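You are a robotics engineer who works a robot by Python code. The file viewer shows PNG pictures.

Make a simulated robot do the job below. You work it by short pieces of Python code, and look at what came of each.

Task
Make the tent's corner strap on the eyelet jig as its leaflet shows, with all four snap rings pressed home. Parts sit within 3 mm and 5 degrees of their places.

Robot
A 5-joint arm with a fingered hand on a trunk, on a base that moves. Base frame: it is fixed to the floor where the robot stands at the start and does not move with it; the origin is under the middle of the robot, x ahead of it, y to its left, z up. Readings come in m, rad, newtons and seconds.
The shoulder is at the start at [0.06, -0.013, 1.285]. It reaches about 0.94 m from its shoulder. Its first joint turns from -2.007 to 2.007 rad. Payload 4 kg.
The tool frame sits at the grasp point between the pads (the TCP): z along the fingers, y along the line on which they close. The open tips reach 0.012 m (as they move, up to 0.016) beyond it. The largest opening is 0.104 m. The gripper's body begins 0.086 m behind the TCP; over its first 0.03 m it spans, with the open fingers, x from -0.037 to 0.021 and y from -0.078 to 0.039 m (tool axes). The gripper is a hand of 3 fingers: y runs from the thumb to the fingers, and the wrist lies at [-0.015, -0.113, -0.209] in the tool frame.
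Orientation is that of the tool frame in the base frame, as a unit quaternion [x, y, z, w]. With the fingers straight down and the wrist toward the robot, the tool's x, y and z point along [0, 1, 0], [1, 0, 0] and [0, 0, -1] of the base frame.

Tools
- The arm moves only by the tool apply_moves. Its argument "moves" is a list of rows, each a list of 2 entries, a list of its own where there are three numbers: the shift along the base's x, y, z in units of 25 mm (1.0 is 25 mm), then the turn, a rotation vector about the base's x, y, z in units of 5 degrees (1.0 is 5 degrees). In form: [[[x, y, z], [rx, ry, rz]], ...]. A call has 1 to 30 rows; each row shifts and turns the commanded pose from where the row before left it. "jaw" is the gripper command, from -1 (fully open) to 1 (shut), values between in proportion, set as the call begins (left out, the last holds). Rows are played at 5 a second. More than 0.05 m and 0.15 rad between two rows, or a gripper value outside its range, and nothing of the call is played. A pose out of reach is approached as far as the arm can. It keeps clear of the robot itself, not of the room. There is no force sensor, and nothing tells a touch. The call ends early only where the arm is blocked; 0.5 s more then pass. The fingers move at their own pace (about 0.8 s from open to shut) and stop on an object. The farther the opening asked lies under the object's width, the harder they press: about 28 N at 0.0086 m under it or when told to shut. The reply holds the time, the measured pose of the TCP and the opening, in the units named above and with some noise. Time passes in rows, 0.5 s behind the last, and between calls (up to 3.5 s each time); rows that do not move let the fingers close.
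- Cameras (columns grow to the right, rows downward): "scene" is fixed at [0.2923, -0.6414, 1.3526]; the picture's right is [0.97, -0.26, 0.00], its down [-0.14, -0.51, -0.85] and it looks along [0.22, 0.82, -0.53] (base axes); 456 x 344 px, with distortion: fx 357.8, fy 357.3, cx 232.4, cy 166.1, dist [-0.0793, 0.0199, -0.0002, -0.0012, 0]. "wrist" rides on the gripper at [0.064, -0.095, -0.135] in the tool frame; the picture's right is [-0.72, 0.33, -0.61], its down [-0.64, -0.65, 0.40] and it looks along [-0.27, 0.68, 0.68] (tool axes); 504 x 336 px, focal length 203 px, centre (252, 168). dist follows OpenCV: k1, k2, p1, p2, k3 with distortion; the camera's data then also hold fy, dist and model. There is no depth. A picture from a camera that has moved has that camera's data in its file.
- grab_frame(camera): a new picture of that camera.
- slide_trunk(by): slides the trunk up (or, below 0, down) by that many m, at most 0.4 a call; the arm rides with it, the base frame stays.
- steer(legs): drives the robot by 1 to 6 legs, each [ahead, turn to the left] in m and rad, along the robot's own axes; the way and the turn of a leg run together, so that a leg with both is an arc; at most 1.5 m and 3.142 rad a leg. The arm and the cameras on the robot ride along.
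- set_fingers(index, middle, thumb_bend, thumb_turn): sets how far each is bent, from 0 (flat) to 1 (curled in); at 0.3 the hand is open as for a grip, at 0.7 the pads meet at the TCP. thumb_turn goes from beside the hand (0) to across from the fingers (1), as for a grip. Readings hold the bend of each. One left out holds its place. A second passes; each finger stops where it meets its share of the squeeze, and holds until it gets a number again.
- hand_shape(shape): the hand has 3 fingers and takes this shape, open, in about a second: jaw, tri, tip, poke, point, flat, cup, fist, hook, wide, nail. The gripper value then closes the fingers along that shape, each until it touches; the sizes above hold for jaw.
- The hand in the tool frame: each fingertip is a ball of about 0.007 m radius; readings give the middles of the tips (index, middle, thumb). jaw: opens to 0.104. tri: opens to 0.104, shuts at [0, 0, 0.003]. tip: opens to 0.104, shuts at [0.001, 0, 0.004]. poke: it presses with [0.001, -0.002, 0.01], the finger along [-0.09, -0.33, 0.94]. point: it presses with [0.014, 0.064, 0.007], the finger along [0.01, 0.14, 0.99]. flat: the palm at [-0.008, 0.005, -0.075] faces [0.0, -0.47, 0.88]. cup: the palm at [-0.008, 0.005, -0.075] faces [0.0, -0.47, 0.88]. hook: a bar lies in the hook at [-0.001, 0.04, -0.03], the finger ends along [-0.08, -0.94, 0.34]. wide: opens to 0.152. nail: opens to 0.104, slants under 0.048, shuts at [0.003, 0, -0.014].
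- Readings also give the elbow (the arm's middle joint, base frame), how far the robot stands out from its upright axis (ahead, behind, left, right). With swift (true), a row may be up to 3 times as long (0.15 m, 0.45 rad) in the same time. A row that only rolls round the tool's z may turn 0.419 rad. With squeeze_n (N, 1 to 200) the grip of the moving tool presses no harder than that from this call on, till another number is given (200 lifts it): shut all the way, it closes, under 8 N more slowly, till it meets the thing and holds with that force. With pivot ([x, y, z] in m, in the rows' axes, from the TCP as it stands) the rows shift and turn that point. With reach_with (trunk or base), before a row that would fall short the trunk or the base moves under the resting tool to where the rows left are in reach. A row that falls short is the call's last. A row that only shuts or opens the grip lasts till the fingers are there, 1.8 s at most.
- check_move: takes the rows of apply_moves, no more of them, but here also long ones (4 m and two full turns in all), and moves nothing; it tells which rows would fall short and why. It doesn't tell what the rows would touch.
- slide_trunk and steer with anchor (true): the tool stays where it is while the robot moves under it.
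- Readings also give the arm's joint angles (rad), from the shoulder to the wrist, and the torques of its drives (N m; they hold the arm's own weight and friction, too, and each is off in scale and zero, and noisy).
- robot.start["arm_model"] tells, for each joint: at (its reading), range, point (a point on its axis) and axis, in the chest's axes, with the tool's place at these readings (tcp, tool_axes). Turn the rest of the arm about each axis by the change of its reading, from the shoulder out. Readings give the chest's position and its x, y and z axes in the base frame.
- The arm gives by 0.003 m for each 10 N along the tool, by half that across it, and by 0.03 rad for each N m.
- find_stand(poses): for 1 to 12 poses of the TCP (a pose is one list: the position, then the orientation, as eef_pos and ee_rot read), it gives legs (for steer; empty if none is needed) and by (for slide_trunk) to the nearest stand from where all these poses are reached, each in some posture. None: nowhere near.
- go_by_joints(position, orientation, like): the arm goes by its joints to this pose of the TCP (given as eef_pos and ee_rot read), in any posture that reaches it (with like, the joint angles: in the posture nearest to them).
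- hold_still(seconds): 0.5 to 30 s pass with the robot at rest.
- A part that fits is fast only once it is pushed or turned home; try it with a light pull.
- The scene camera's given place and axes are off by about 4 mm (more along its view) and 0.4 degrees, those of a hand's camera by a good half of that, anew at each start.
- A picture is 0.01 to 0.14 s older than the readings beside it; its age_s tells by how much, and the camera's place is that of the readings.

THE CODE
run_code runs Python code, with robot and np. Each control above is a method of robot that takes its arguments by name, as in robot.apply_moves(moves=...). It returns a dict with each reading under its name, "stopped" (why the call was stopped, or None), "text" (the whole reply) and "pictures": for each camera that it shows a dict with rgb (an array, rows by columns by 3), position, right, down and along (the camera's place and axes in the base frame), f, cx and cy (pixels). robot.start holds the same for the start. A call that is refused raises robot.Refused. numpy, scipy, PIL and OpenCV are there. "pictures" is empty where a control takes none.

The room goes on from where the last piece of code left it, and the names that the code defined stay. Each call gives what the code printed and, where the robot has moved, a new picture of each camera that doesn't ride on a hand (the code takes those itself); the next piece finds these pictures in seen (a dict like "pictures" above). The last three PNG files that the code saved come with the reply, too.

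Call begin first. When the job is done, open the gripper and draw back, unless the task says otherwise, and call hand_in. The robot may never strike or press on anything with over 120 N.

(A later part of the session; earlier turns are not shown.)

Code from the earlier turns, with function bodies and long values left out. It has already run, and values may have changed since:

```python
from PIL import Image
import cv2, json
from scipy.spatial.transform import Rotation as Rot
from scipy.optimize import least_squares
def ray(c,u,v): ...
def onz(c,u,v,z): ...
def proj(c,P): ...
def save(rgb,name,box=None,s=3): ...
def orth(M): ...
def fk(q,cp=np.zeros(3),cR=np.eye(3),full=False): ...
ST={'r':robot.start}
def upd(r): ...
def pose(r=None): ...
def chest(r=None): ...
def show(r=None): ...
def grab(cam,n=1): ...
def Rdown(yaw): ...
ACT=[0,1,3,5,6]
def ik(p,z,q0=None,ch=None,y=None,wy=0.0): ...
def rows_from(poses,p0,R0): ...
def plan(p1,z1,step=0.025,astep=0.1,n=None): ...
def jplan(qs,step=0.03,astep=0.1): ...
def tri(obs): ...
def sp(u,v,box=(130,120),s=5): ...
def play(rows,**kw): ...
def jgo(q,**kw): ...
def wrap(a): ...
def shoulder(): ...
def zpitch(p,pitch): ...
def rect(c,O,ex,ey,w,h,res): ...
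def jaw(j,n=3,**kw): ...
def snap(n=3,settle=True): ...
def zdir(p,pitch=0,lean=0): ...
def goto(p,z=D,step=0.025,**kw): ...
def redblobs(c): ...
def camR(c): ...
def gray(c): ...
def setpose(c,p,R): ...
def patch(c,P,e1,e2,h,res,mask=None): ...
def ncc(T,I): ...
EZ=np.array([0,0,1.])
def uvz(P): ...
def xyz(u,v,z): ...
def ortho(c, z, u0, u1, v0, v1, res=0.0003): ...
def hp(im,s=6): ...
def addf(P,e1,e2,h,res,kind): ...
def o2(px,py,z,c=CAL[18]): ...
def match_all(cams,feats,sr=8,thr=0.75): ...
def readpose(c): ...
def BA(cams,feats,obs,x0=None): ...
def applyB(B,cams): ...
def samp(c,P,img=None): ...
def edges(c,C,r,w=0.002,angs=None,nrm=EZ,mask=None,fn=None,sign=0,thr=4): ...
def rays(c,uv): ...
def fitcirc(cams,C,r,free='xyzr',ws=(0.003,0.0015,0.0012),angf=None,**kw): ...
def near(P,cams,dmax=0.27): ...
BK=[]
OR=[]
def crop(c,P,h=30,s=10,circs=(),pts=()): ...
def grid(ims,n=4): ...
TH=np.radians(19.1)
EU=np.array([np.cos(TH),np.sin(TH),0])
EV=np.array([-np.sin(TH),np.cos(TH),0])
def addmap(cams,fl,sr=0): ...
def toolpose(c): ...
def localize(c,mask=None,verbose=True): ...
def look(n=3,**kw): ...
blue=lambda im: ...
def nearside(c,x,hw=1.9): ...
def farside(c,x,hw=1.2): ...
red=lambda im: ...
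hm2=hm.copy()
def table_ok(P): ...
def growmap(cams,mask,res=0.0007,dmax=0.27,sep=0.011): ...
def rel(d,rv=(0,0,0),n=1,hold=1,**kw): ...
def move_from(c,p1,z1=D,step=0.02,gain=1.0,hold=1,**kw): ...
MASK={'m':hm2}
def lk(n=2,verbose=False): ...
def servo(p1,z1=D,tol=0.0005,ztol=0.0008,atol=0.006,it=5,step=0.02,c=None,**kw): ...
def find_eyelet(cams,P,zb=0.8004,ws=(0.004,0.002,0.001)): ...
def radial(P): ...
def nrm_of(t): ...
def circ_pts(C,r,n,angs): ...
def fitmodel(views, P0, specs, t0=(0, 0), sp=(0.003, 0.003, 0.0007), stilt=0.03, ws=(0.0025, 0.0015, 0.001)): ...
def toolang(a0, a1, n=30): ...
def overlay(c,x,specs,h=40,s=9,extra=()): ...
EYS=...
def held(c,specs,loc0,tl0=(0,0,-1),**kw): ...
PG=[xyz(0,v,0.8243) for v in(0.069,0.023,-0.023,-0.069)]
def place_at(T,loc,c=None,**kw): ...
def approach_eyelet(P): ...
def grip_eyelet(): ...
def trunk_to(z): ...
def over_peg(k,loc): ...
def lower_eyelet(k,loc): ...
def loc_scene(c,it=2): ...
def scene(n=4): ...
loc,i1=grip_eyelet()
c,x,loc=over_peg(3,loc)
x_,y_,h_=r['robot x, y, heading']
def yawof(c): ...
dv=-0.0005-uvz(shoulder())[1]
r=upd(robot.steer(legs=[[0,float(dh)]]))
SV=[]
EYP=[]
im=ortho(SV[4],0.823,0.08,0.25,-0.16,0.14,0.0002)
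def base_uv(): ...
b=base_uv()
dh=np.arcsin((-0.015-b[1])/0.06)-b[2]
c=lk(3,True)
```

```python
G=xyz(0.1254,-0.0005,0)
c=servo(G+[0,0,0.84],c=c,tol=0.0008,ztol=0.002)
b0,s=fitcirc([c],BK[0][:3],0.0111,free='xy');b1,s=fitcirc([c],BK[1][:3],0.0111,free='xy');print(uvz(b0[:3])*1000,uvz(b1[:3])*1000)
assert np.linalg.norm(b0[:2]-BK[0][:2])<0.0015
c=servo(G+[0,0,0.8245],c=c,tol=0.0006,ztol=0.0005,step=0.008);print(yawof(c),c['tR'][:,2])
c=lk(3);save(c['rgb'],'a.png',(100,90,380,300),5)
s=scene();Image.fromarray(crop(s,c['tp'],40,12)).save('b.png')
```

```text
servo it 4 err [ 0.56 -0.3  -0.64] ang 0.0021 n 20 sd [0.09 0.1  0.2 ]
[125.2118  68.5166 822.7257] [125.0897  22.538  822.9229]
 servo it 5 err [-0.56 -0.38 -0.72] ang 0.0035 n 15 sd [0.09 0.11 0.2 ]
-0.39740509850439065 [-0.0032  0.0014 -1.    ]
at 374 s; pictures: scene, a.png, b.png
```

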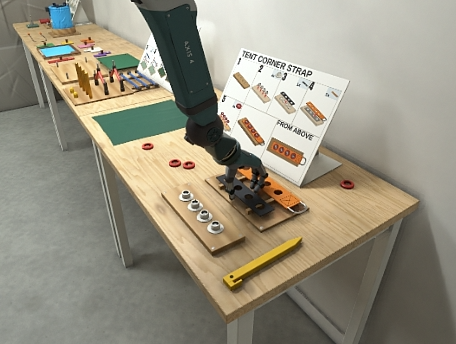

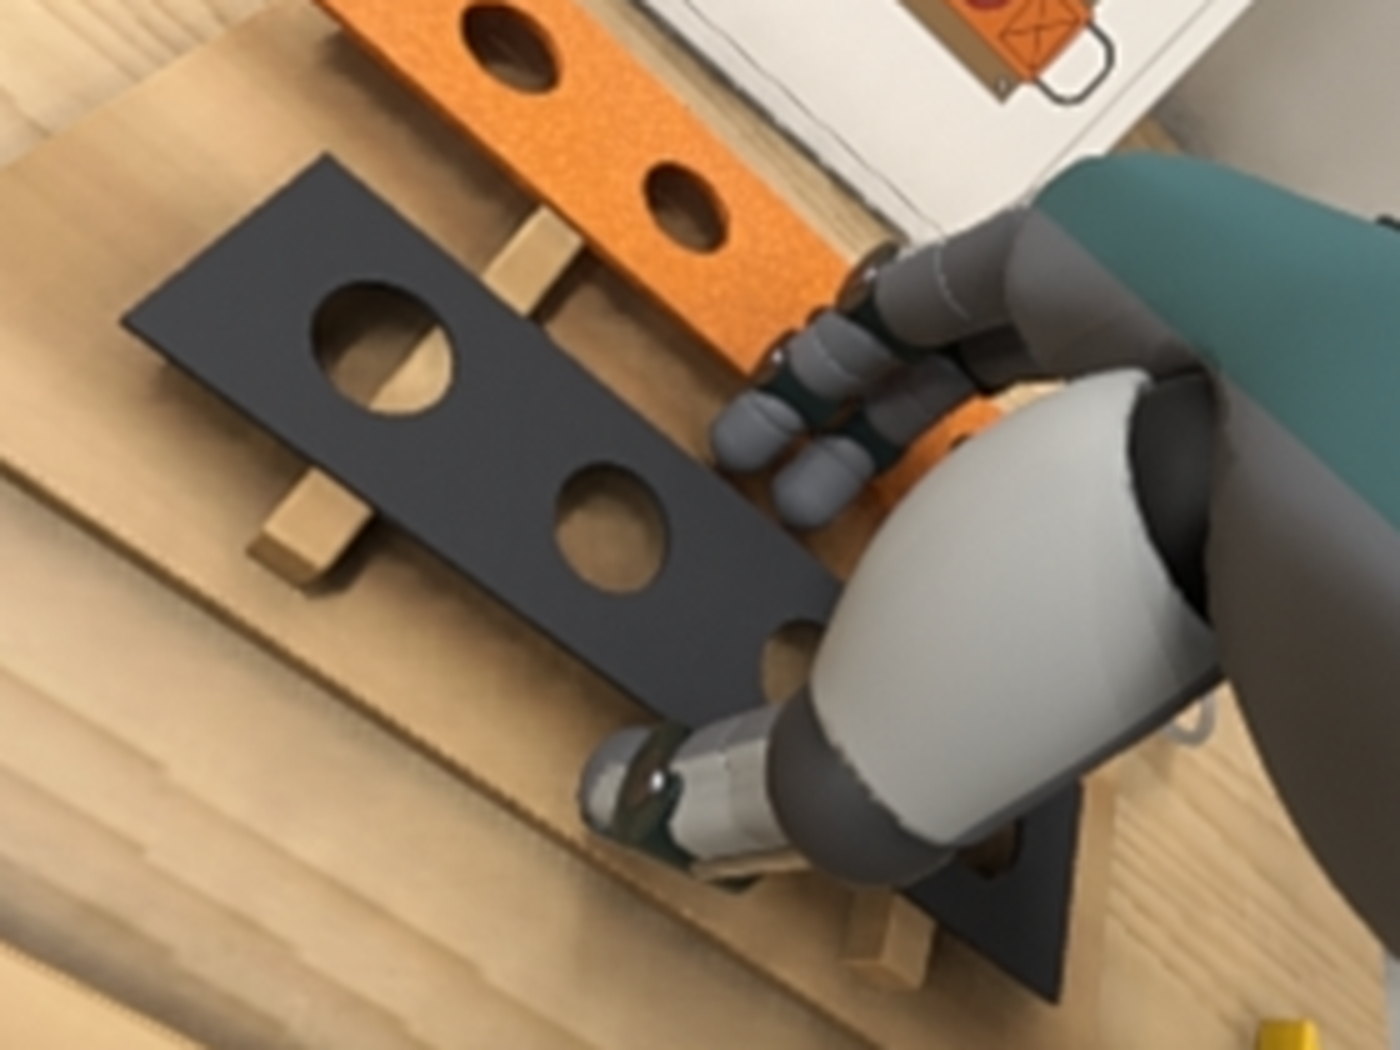

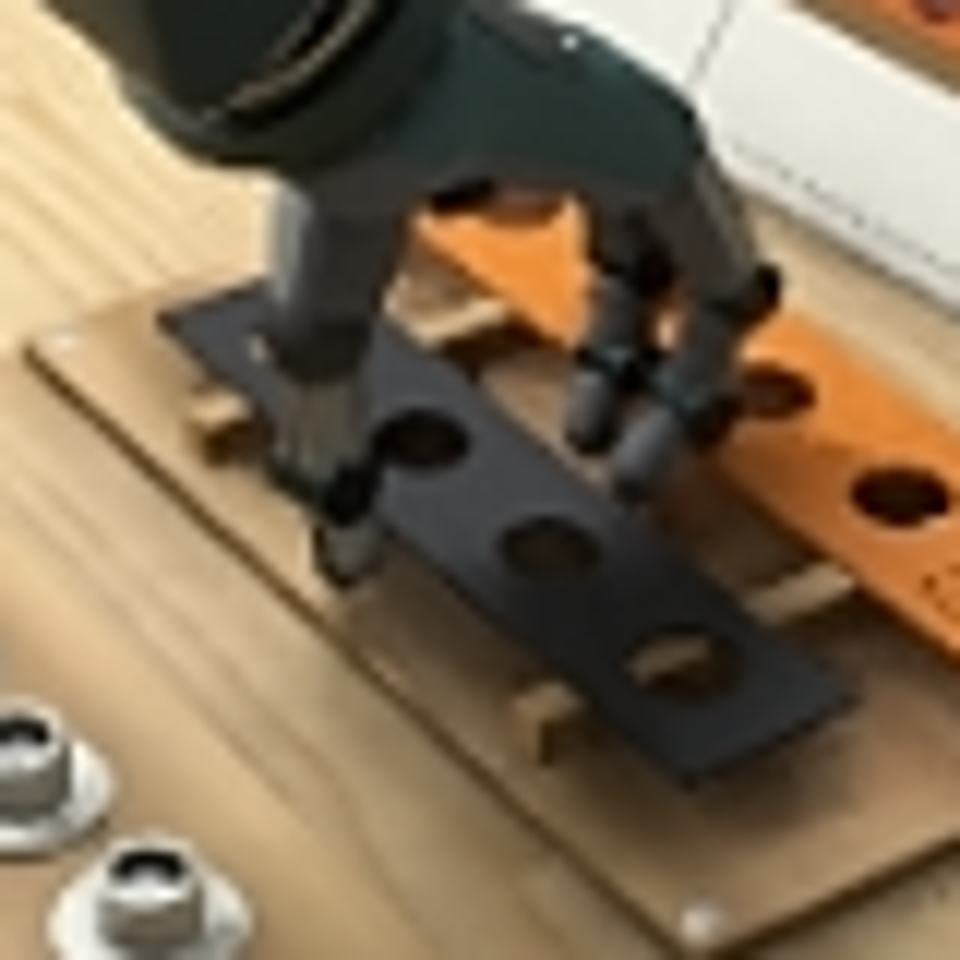

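```python
hm3=np.zeros((336,504),np.uint8)
cv2.fillPoly(hm3,[np.array([(238,180),(243,165),(255,150),(278,135),(300,126),(312,116),(345,115),(420,138),(470,145),(504,165),(504,336),(415,336),(375,300),(342,232),(320,250),(285,270),(250,272),(222,264),(212,248),(220,228),(250,226),(260,220),(262,202),(250,198),(240,190)])],1)
hm3=cv2.dilate(hm3,np.ones((3,3),np.uint8))
def strip_model(a0,a1,w,rh):
    # frame: x along +u (across), y along +v (length), z up; origin mid of holes on top face
    P=[];N=[]
    for y in(0.069,0.023,-0.023,-0.069):
        for a in np.linspace(0,2*np.pi,32,endpoint=False):
            P.append([rh*np.cos(a),y+rh*np.sin(a),0]);N.append([-np.cos(a),-np.sin(a),0])
    for y in np.arange(a0+0.003,a1-0.002,0.003):
        for s in(1,-1): P.append([s*w/2,y,0]);N.append([s,0,0])
    for x in np.arange(-w/2+0.003,w/2-0.002,0.002):
        P.append([x,a1,0]);N.append([0,1,0]);P.append([x,a0,0]);N.append([0,-1,0])
    return np.array(P),np.array(N,float)
RT=np.stack([EU,EV,EZ],1)
from scipy.ndimage import gaussian_filter1d
def fitstrip(views,mod,th,fn,p0,R0,ws=(0.003,0.0015,0.001),sp=0.003,sr=0.05,thr=3):
    P,N=mod;x=np.zeros(6)
    def tf(x): return p0+x[:3],Rot.from_rotvec(x[3:]).as_matrix()@R0
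    for w in ws:
        p,R=tf(x);E=[]
        for c,mask,wt in views:
            Pw=p+P@R.T;Nw=N@R.T;vis=((c['position']-Pw)*Nw).sum(1)>0
            Pl=P-np.outer(vis*th,[0,0,1]);Pw=p+Pl@R.T
            ww=w*(1 if wt==1 else 2);ts=np.linspace(-ww,ww,31)
            v,uv=samp(c,Pw[:,None]+Nw[:,None]*ts[None,:,None],fn(c['rgb'].astype(np.float32)).astype(np.float32))
            H,Wd=c['rgb'].shape[:2];idx=[];U=[]
            for i in range(len(P)):
                if uv[i].min()<2 or uv[i,:,0].max()>Wd-3 or uv[i,:,1].max()>H-3: continue
                if mask is not None and mask[uv[i,:,1].astype(int),uv[i,:,0].astype(int)].any(): continue
                ppx=np.linalg.norm(uv[i,-1]-uv[i,0])/30;g=-gaussian_filter1d(v[i],min(6,0.4/ppx),order=1,mode='nearest')/ppx;k=g.argmax()
                if k<2 or k>28 or g[k]<thr: continue
                dk=0.5*(g[k-1]-g[k+1])/(g[k-1]+g[k+1]-2*g[k]-1e-9);idx.append(i);U.append(uv[i,k]+(uv[i,k+1]-uv[i,k-1])/2*dk)
            if idx: E.append((c,Pl[idx],N[idx],np.array(U),rays(c,np.array(U)),wt))
        def f(x):
            p,R=tf(x);o=[]
            for c,Pl,Nl,U,d,wt in E:
                O=R.T@(c['position']-p);dl=d@R;X=O+dl*((Pl[:,2]-O[2])/dl[:,2])[:,None];e=((X-Pl)*Nl).sum(1)/(0.0003/wt);o.append(e/(1+e*e/2)**0.4)
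            return np.concatenate(o+[x[:3]/sp,x[3:]/sr])
        s=least_squares(f,x,x_scale=[.001]*3+[.01]*3);x=s.x
    p,R=tf(x);return p,R,E,np.median(np.abs(s.fun))*0.3
def rep(p,R,tag=''):
    rv=np.degrees(RT.T@Rot.from_matrix(R@RT.T).as_rotvec());print(tag,'uvz',np.round(uvz(p)*1000,2),'rot u,v,z deg',np.round(rv,2))
def drawstrip(c,mod,p,R,box,s,E=None):
    im=np.array(Image.fromarray(c['rgb']).crop(box).resize(((box[2]-box[0])*s,(box[3]-box[1])*s),Image.BICUBIC))
    for k in (proj(c,p+mod[0]@R.T)-box[:2]+.5)*s: cv2.circle(im,(int(k[0]),int(k[1])),1,(0,255,0),-1)
    return im
dark=lambda im:-(im[...,0]*0.6+im[...,1]*0.4)
BKM=strip_model(-0.0955,0.0955,0.0435,0.0111)
c=lk(3);s=scene()
p,R,E,e=fitstrip([(c,hm3,1)],BKM,0.0015,dark,xyz(0.1254,-0.0005,0.8223),RT);rep(p,R,'rack');print([len(x[1]) for x in E],e)
MASK['m']=np.maximum(hm2,hm3)
upd(robot.slide_trunk(by=-0.001))
r=jaw(0.1,squeeze_n=7);r=jaw(1.0,n=5,squeeze_n=7);print(r['opening'],r['fingertips'])
c=lk(3);p,R,E,e=fitstrip([(c,hm3,1)],BKM,0.0015,dark,p,R);rep(p,R,'gripped');print(e,uvz(c['tp']))
def tolocal(c,p,R): return c['tR'].T@(p-c['tp']),c['tR'].T@R
def toworld(c,L): return c['tp']+c['tR']@L[0],c['tR']@L[1]
L=tolocal(c,p,R)
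upd(robot.slide_trunk(by=0.012));c=lk(3);p,R,E,e=fitstrip([(c,hm3,1)],BKM,0.0015,dark,*toworld(c,L));rep(p,R,'lifted');print(e,ST['r']['opening'],ST['r']['fingertips']);L=tolocal(c,p,R);print(L[0])
s=scene()
Image.fromarray(drawstrip(c,BKM,p,R,(100,90,380,300),4)).save('a.png');Image.fromarray(drawstrip(s,BKM,p,R,(200,150,300,230),10)).save('b.png')
```

```text
rack uvz [124.34  -0.3  823.61] rot u,v,z deg [ 0.04 -0.84 -0.01]
[142] 0.13965586978311784
0.0397 [[0.0081, 0.0266, 0.0043], [-0.0089, 0.0257, 0.0033], [-0.0001, -0.0274, 0.003]]
gripped uvz [124.5   -0.27 823.76] rot u,v,z deg [ 0.2  -0.91 -0.83]
0.13657604464894804 [ 0.1261 -0.0002  0.8239]
lifted uvz [123.92  -0.34 835.24] rot u,v,z deg [ 0.27 -1.59 -0.9 ]
0.10980149203352782 0.0397 [[0.0081, 0.0266, 0.0043], [-0.0089, 0.0257, 0.0033], [-0.0001, -0.0274, 0.003]]
[ 0.0001 -0.0012  0.0006]
at 379 s; pictures: scene, a.png, b.png
```

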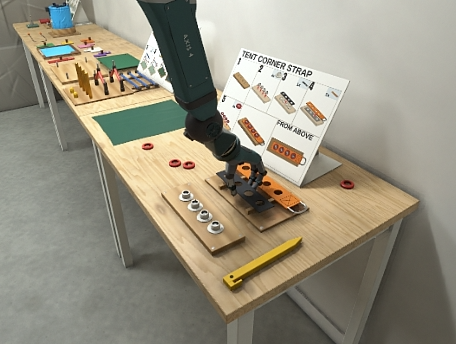

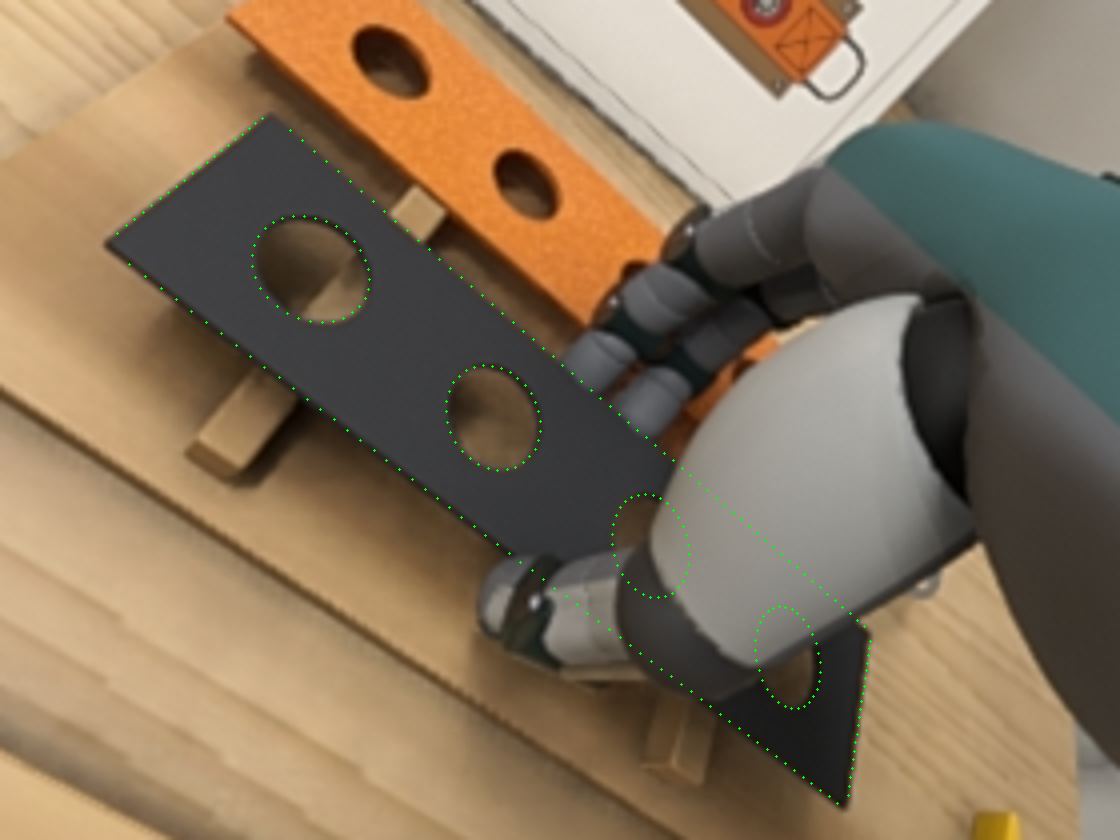

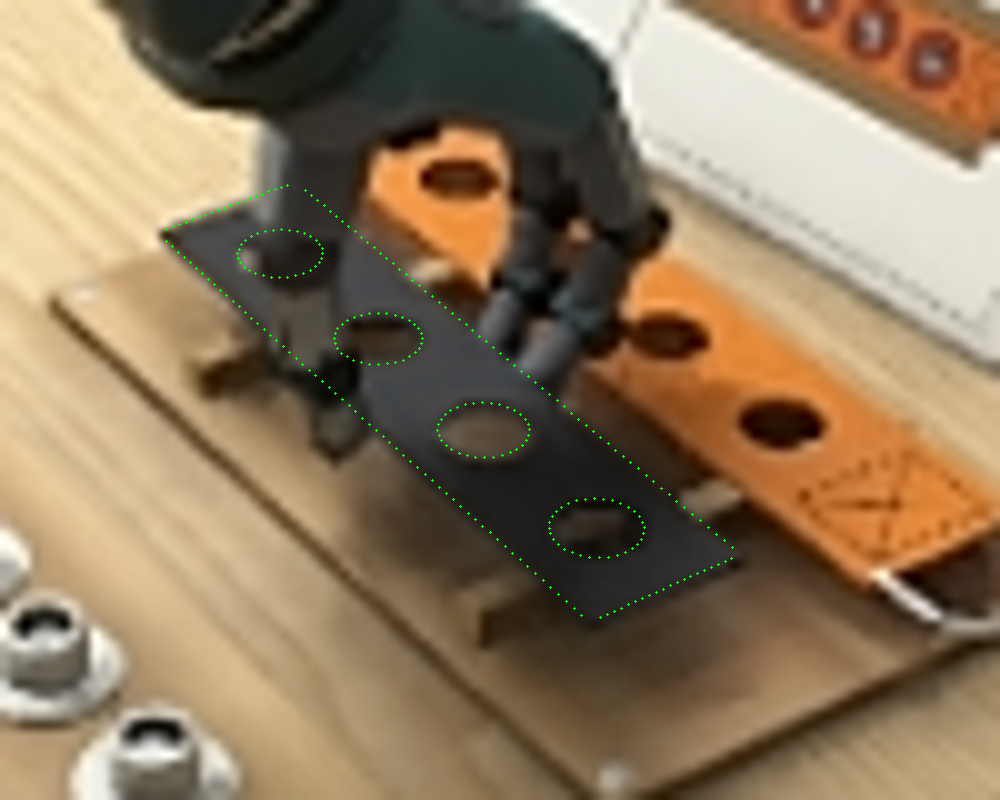

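```python
# bias of the fit, from the view in which the strip lay at its known place
def mkbias(c,pf,Rf,pt,Rt): return Rf.T@(pt-pf),Rf.T@Rt
def unbias(p,R,b): return p+R@b[0],R@b[1]
BB=mkbias(None,xyz(0.12434,-0.0003,0.82361),Rot.from_rotvec(RT@np.radians([0.04,-0.84,-0.01])).as_matrix()@RT,xyz(0.1254,-0.0005,0.8223),RT)
def obj_target(c,pO,RO,pT,RTg,w=(1,0.6,3)):
    # tool position and z that bring the held object (pO,RO now) to pT,RTg
    Lp,LR=tolocal(c,pO,RO);q0,_=ik(c['tp'],c['tR'][:,2]);pm,Rm=fk(q0,*chest());dR=c['tR']@Rm.T
    def f(x):
        q=np.zeros(7);q[ACT]=x;p,R=fk(q,*chest());R=dR@R
        return np.r_[(p+R@Lp-pT)*100,np.array(w)*(RT.T@Rot.from_matrix(R@LR@RTg.T).as_rotvec())]
    s=least_squares(f,q0[ACT]);q=np.zeros(7);q[ACT]=s.x;p,R=fk(q,*chest())
    return p,(dR@R)[:,2],np.degrees(s.fun[3:]/np.array(w))
def meas(mod,th,fn,bias,tag='',n=3):
    c=lk(n);p,R,E,e=fitstrip([(c,hm3,1)],mod,th,fn,*toworld(c,ST['L']),ws=(0.002,0.0012,0.001));ST['L']=tolocal(c,p,R);ST['fit']=(p,R)
    p,R=unbias(p,R,bias);rep(p,R,tag+' (n %d/%d e %.2f)'%(c['n'],len(E[0][1]),e));return c,p,R
ST['L']=L
rel([0,0,0.03],n=3)
goto(xyz(0,0,0.862),step=0.015)
c,p,R=meas(BKM,0.0015,dark,BB,'over jig');print(yawof(c))
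TG=xyz(0,-0.0003,0.8385)
pt,zt,res=obj_target(c,p,R,TG,RT);print(uvz(pt),zt,res)
Image.fromarray(drawstrip(c,BKM,*ST['fit'],(100,90,380,300),4)).save('a.png')
```

```text
over jig (n 50/172 e 0.08) uvz [  0.39  -0.88 857.71] rot u,v,z deg [ 0.14 -0.23 -0.41]
0.04380524508795109
[ 0.0001 -0.      0.8404] [ 0.0037 -0.0067 -1.    ] [-0.089   0.0006 -0.0068]
at 383 s; pictures: scene, a.png
```

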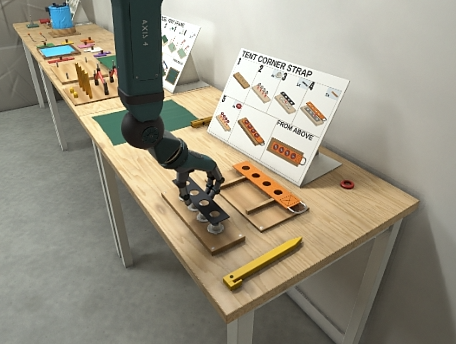

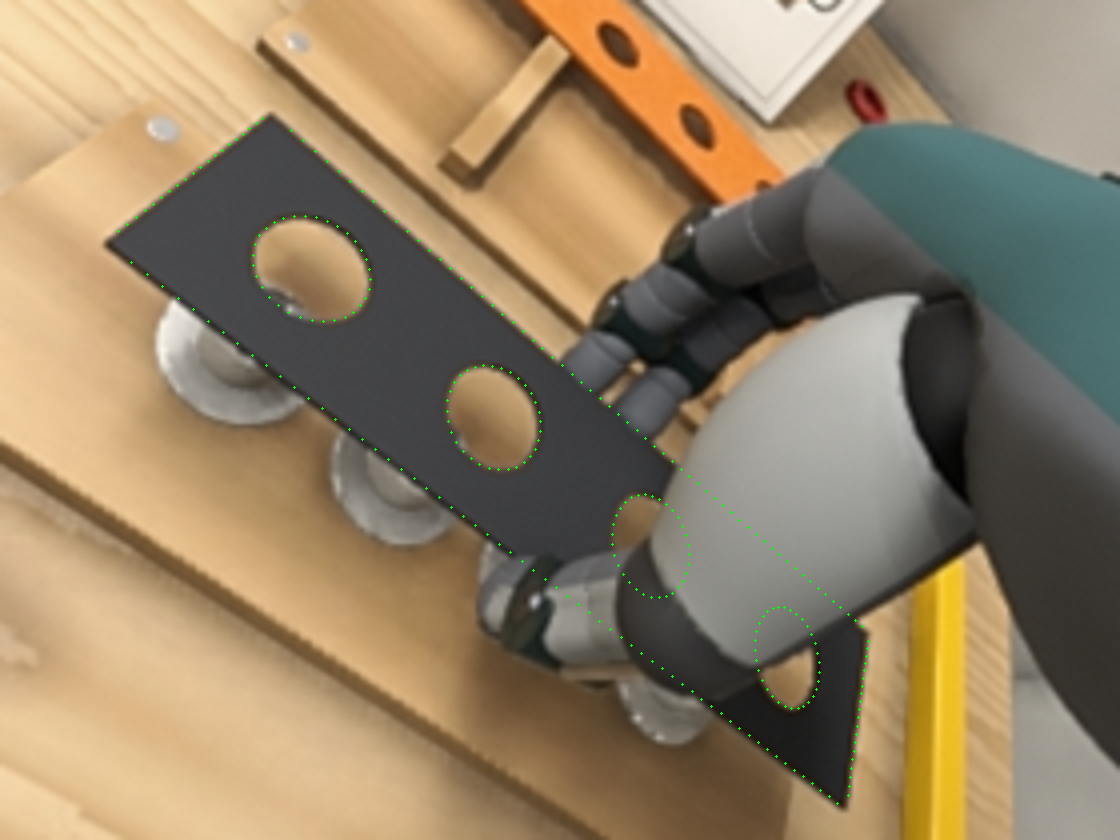

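```python
def align(mod,th,fn,bias,TG,tol=0.0005,it=6):
    for i in range(it):
        c,p,R=meas(mod,th,fn,bias,'align',2)
        e=[uvz(p+R@[0,y,0])-uvz(TG+RT@[0,y,0]) for y in(0.069,-0.069)]
        if max(np.hypot(*k[:2]) for k in e)<tol and max(abs(k[2]) for k in e)<0.0015: break
        pt,zt,res=obj_target(c,p,R,TG,RT);move_from(c,pt,zt,step=0.008,gain=1.0 if np.linalg.norm(pt-c['tp'])>0.002 else 0.7)
    else: c,p,R=meas(mod,th,fn,bias,'align',2)
    return c,p,R
c,p,R=align(BKM,0.0015,dark,BB,xyz(0,-0.0004,0.8345),tol=0.0006)
ims=[drawstrip(c,BKM,*ST['fit'],(110,105,340,300),4)]
L0=ST['L']
for dz in(-0.003,-0.003):
    upd(robot.slide_trunk(by=dz));c,p,R=meas(BKM,0.0015,dark,BB,'down');print(np.round((ST['L'][0]-L0[0])*1000,2),np.round(np.degrees(Rot.from_matrix(ST['L'][1]@L0[1].T).as_rotvec()),2))
ims.append(drawstrip(c,BKM,*ST['fit'],(110,105,340,300),4))
Image.fromarray(grid(ims,2)).save('a.png');s=scene();save(s['rgb'],'b.png',(160,170,260,260),10)
```

```text
align (n 49/172 e 0.08) uvz [  0.58  -0.9  857.7 ] rot u,v,z deg [ 0.16 -0.23 -0.41]
align (n 39/159 e 0.10) uvz [  0.23   0.91 834.78] rot u,v,z deg [-1.22  0.14  0.57]
align (n 38/163 e 0.13) uvz [ -0.09   0.5  834.07] rot u,v,z deg [-1.27 -0.66 -0.2 ]
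align (n 40/161 e 0.12) uvz [ -0.4    0.41 835.15] rot u,v,z deg [-1.14  0.23 -0.03]
align (n 40/164 e 0.11) uvz [  0.48   0.2  834.39] rot u,v,z deg [-0.59  0.78 -1.23]
align (n 39/171 e 0.12) uvz [ -0.22  -0.62 835.17] rot u,v,z deg [-1.08  0.6  -0.29]
align (n 39/154 e 0.13) uvz [ -0.45  -1.21 833.92] rot u,v,z deg [-0.68  0.14  1.16]
down (n 40/153 e 0.12) uvz [ -0.79  -1.11 832.25] rot u,v,z deg [0.79 0.64 0.03]
[ 0.01 -0.37 -1.01] [0.9  1.56 1.27]
down (n 37/169 e 0.14) uvz [ -0.11  -0.73 828.23] rot u,v,z deg [ 0.34 -0.62 -0.11]
[ 0.29  0.08 -0.13] [-0.34  1.08  1.42]
at 393 s; pictures: scene, a.png, b.png
```

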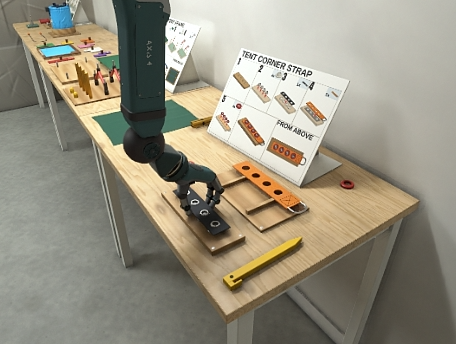

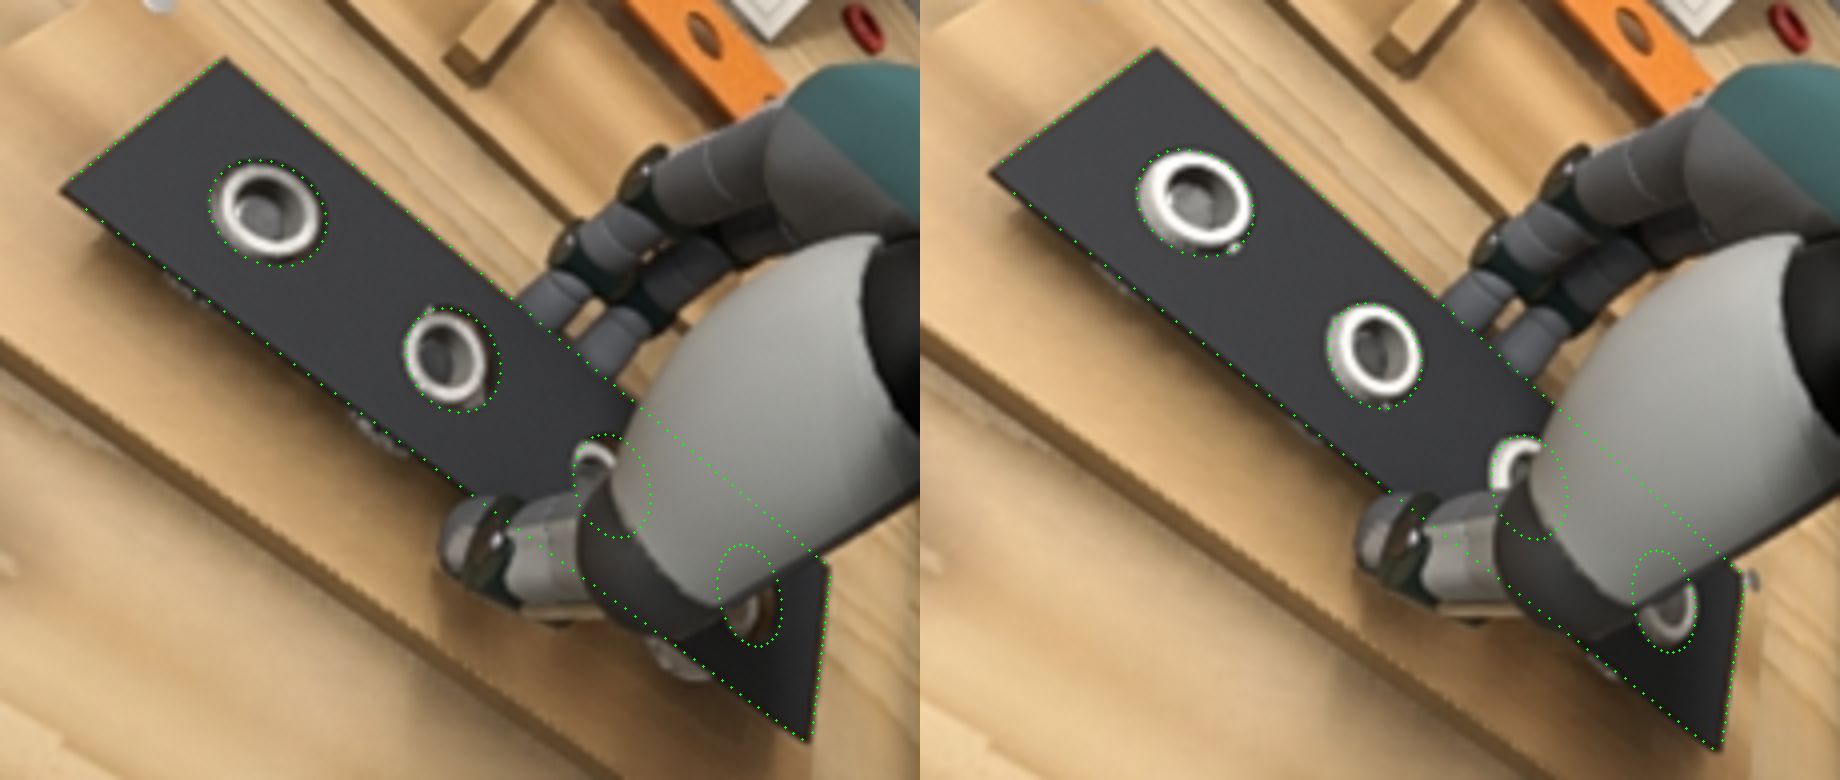

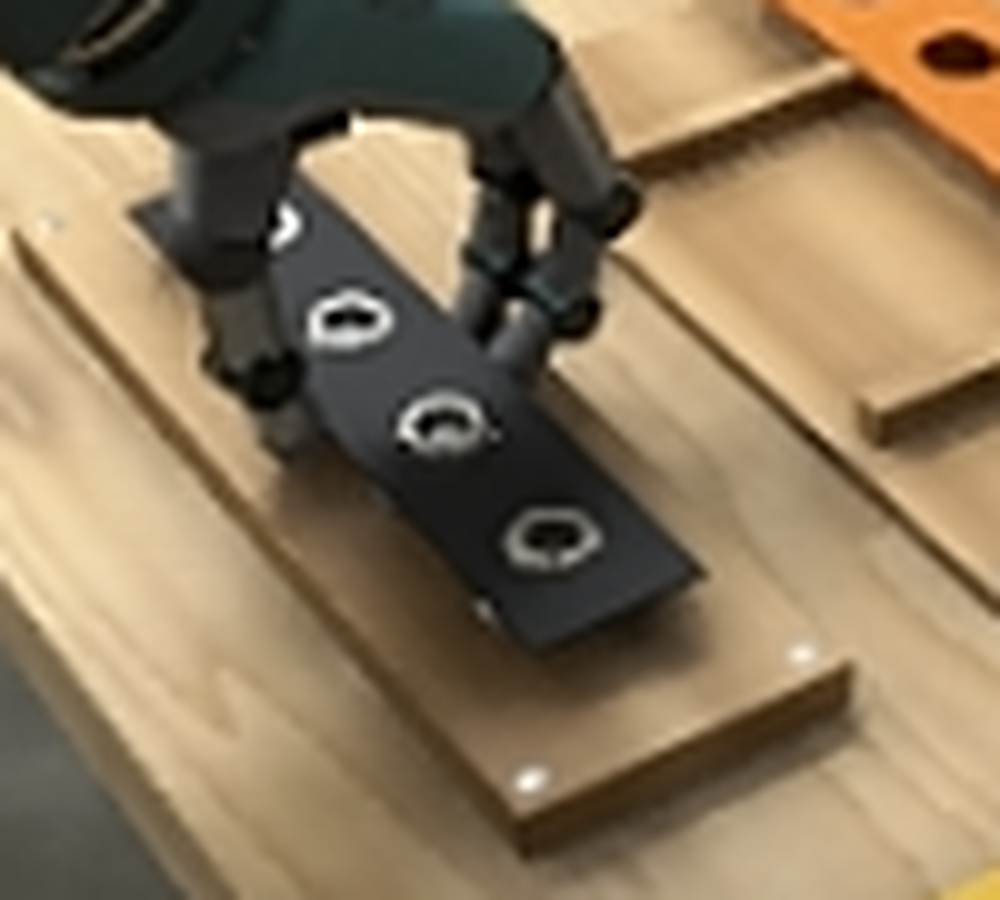

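```python
print(c['tp'][2])
upd(robot.slide_trunk(by=float(0.8257-c['tp'][2])));c,p,R=meas(BKM,0.0015,dark,BB,'down');print(c['tp'][2])
jaw(-0.05,n=4);rel([0,0,0.035],n=3)
c1=lk(3);goto(xyz(0.02,-0.09,0.885));c2=lk(3);s=scene()
p,R,E,e=fitstrip([(c1,hm3,1),(c2,hm3,1)],BKM,0.0015,dark,xyz(0,0,0.818),RT,ws=(0.002,0.0012,0.001));rep(p,R,'placed');print(e)
save(c2['rgb'],'a.png',(0,60,340,300),4);save(s['rgb'],'b.png',(160,170,260,260),10)
```

```text
0.8297269215734204
down (n 36/146 e 0.10) uvz [  0.14  -0.94 824.51] rot u,v,z deg [ 0.21 -1.1   1.  ]
0.8265048874233619
placed uvz [  0.69  -0.86 819.78] rot u,v,z deg [-0.48 -1.83  0.2 ]
0.13102616134212192
at 399 s; pictures: scene, a.png, b.png
```

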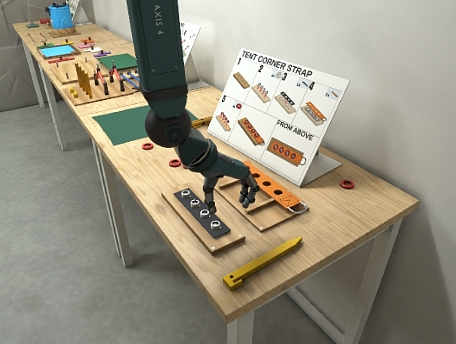

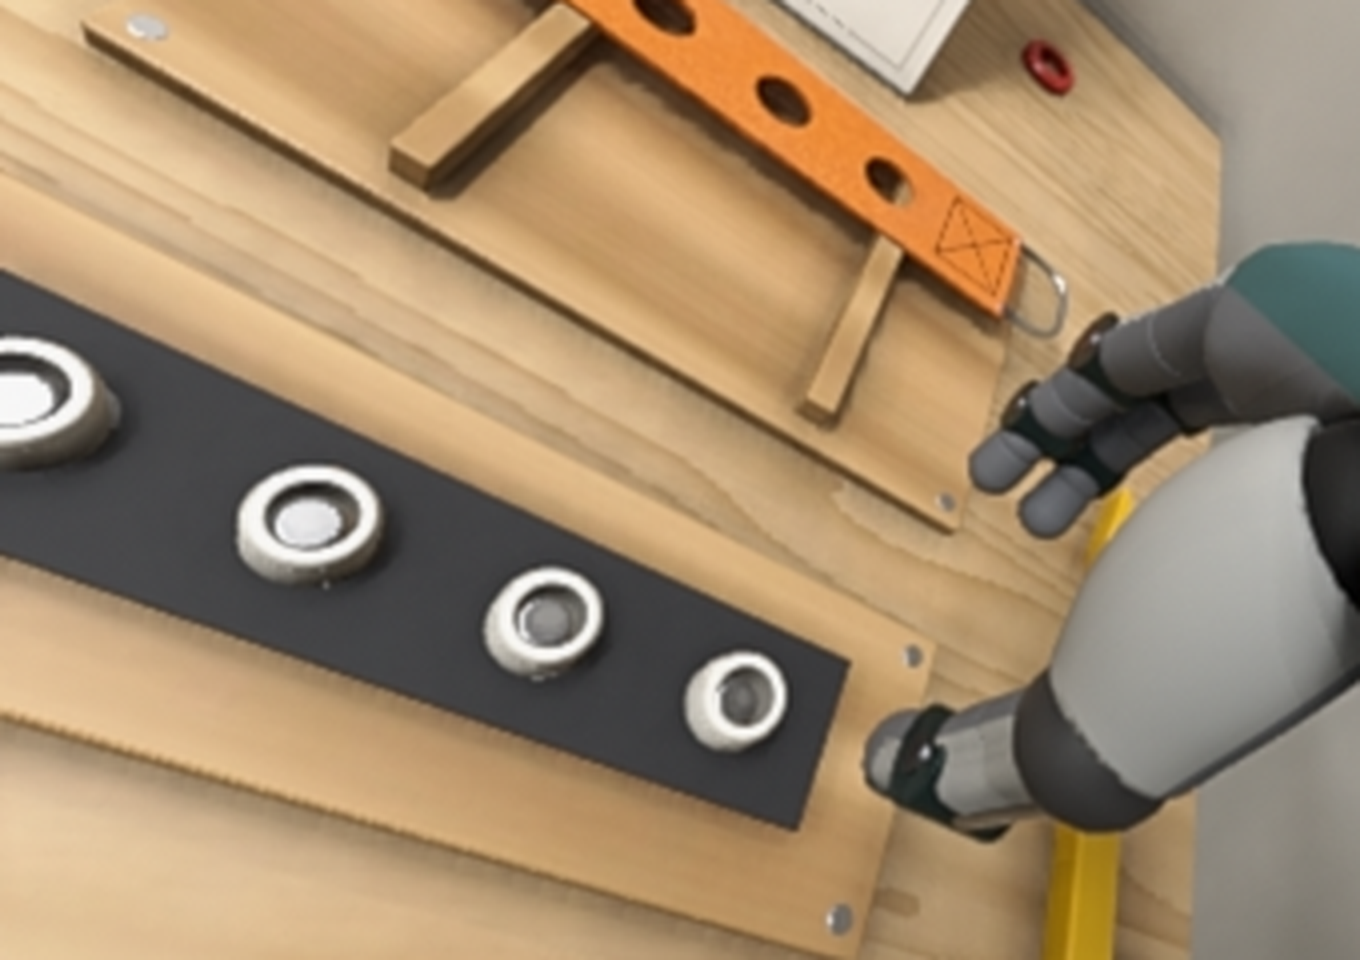

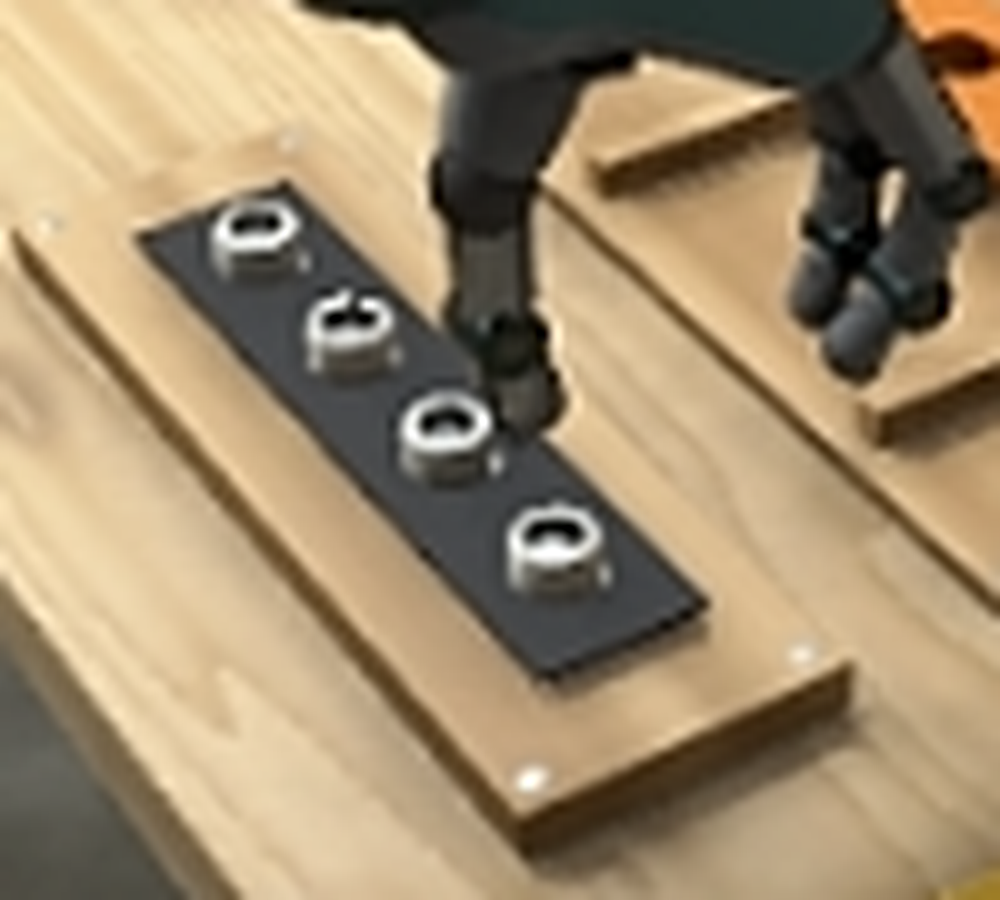

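```python
OUT=(BKM[0][128:],BKM[1][128:])
sm=np.zeros((344,456),np.uint8);sm[165:215,202:222]=1
p,R,E,e=fitstrip([(c1,hm3,1),(c2,hm3,1),(s,sm,0.6)],OUT,0.0015,dark,xyz(0,0,0.818),RT,ws=(0.002,0.0012,0.001));rep(p,R,'black outline');print(e)
p,R,E,e=fitstrip([(SV[3],hm3,1),(SV[4],hm3,1),(SV[5],hm3,1)],OUT,0.0015,dark,xyz(0.1254,0,0.8223),RT,ws=(0.002,0.0012,0.001));rep(p,R,'same on rack');print(e)
goto(xyz(0.12,-0.01,0.89));jaw(-0.17)
upd(robot.steer(legs=[[0,-0.14]],anchor=True));print(base_uv(),uvz(shoulder()));show()
trunk_to(1.27)
G=xyz(0.1973,-0.008,0)
c=servo(G+[0,0,0.86],tol=0.001,ztol=0.002,it=2);print(yawof(c),c['tR'][:,2]@EV,ST['r']['opening'])
orange=lambda im:(im[...,0]-im[...,2])
ORM=strip_model(-0.1305,0.0995,0.050,0.011)
p,R,E,e=fitstrip([(c,hm3,1)],ORM,0.002,orange,xyz(0.1973,0.0195,0.823),RT);rep(p,R,'orange on rack');print(e,len(E[0][1]))
Image.fromarray(drawstrip(c,ORM,p,R,(60,90,380,320),4)).save('a.png')
```

```text
black outline uvz [  0.58  -1.63 819.8 ] rot u,v,z deg [ 0.39 -1.73  0.56]
0.11797928453757611
same on rack uvz [125.02  -0.27 822.36] rot u,v,z deg [-0.16 -2.66 -0.04]
0.12303560309158179
[-0.5065 -0.0214 -0.0494] [-0.4472 -0.0226  1.3036]
t 404.1 p [0.5092 0.0469 0.8888] z [-0.0037  0.0051 -1.    ] y [ 0.9489  0.3155 -0.0019] open 0.0604 q [-0.047, 1.086, 0.0, 1.773, 0.0, -0.363, 0.01] base [-0.0767, -0.1709, 0.284] chz 1.3036
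 servo it 1 err [ 0.7  -0.44 -1.1 ] ang 0.0025 n 16 sd [0.17 0.11 0.17]
-0.31824439326874404 0.0021776710901674425 0.0605
orange on rack uvz [197.37  19.32 823.69] rot u,v,z deg [0.53 0.77 0.25]
0.13370839725257255 237
at 407 s; pictures: scene, a.png
```

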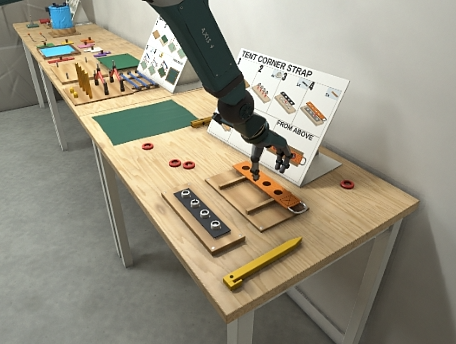

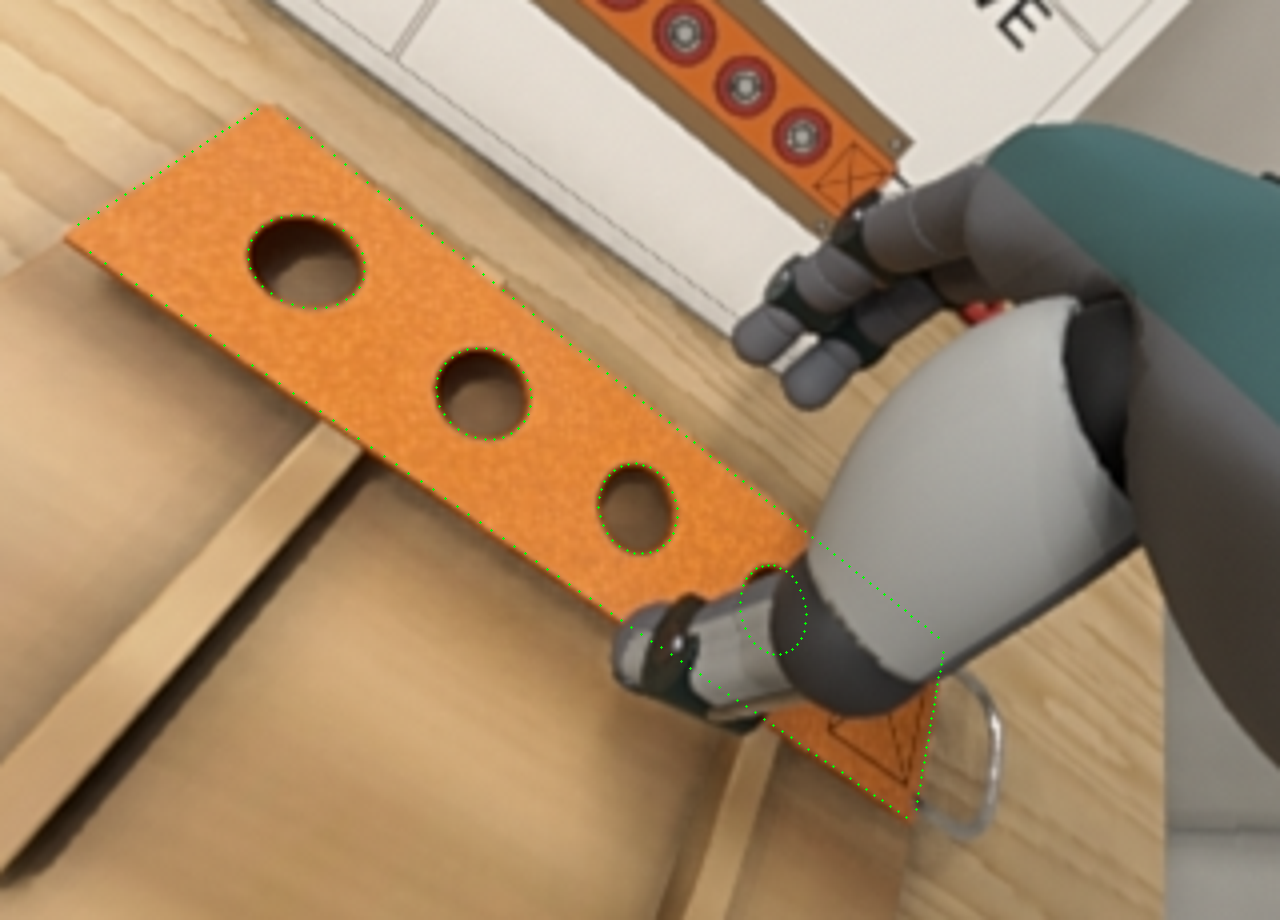

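```python
c=servo(G+[0,0,0.8245],c=c,tol=0.0007,ztol=0.0008,step=0.01,it=3);print(yawof(c),c['tR'][:,2])
if abs(c['tp'][2]-0.8245)>0.0005: upd(robot.slide_trunk(by=float(0.8245-c['tp'][2])))
c=lk(3);print(uvz(c['tp']))
pT=xyz(0.19734,0.0195,0.823)
p,R,E,e=fitstrip([(c,hm3,1)],ORM,0.002,orange,pT,RT);rep(p,R,'rack');OB=mkbias(None,p,R,pT,RT)
assert np.linalg.norm(p-pT)<0.003
r=jaw(-0.02,squeeze_n=9);r=jaw(1.0,n=5,squeeze_n=9);print(r['opening'],r['fingertips'])
c=lk(2);ST['L']=tolocal(c,p,R);c,p,R=meas(ORM,0.002,orange,OB,'gripped')
upd(robot.slide_trunk(by=0.012));c,p,R=meas(ORM,0.002,orange,OB,'lifted');print(ST['r']['opening'])
upd(robot.hold_still(seconds=2));c,p,R=meas(ORM,0.002,orange,OB,'later')
s=scene()
Image.fromarray(drawstrip(c,ORM,*ST['fit'],(60,60,380,300),4)).save('a.png');Image.fromarray(drawstrip(s,ORM,p,R,(220,140,320,220),10)).save('b.png')
```

```text
servo it 2 err [-0.49 -0.21 -0.03] ang 0.0024 n 9 sd [0.22 0.13 0.18]
0.04802850894935849 [-0.0009 -0.0022 -1.    ]
[ 0.1979 -0.0079  0.8243]
rack uvz [197.44  19.37 823.5 ] rot u,v,z deg [0.43 1.01 0.24]
0.0455 [[0.0077, 0.0304, 0.0039], [-0.0091, 0.0294, 0.0037], [-0.0005, -0.0313, 0.0029]]
gripped (n 9/227 e 0.13) uvz [197.29  19.46 823.38] rot u,v,z deg [ 0.05  0.28 -0.28]
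lifted (n 11/226 e 0.11) uvz [197.23  19.66 835.22] rot u,v,z deg [ 0.56  0.27 -0.38]
0.0455
later (n 11/226 e 0.12) uvz [197.2   19.64 835.21] rot u,v,z deg [ 0.56  0.23 -0.37]
at 418 s; pictures: scene, a.png, b.png
```

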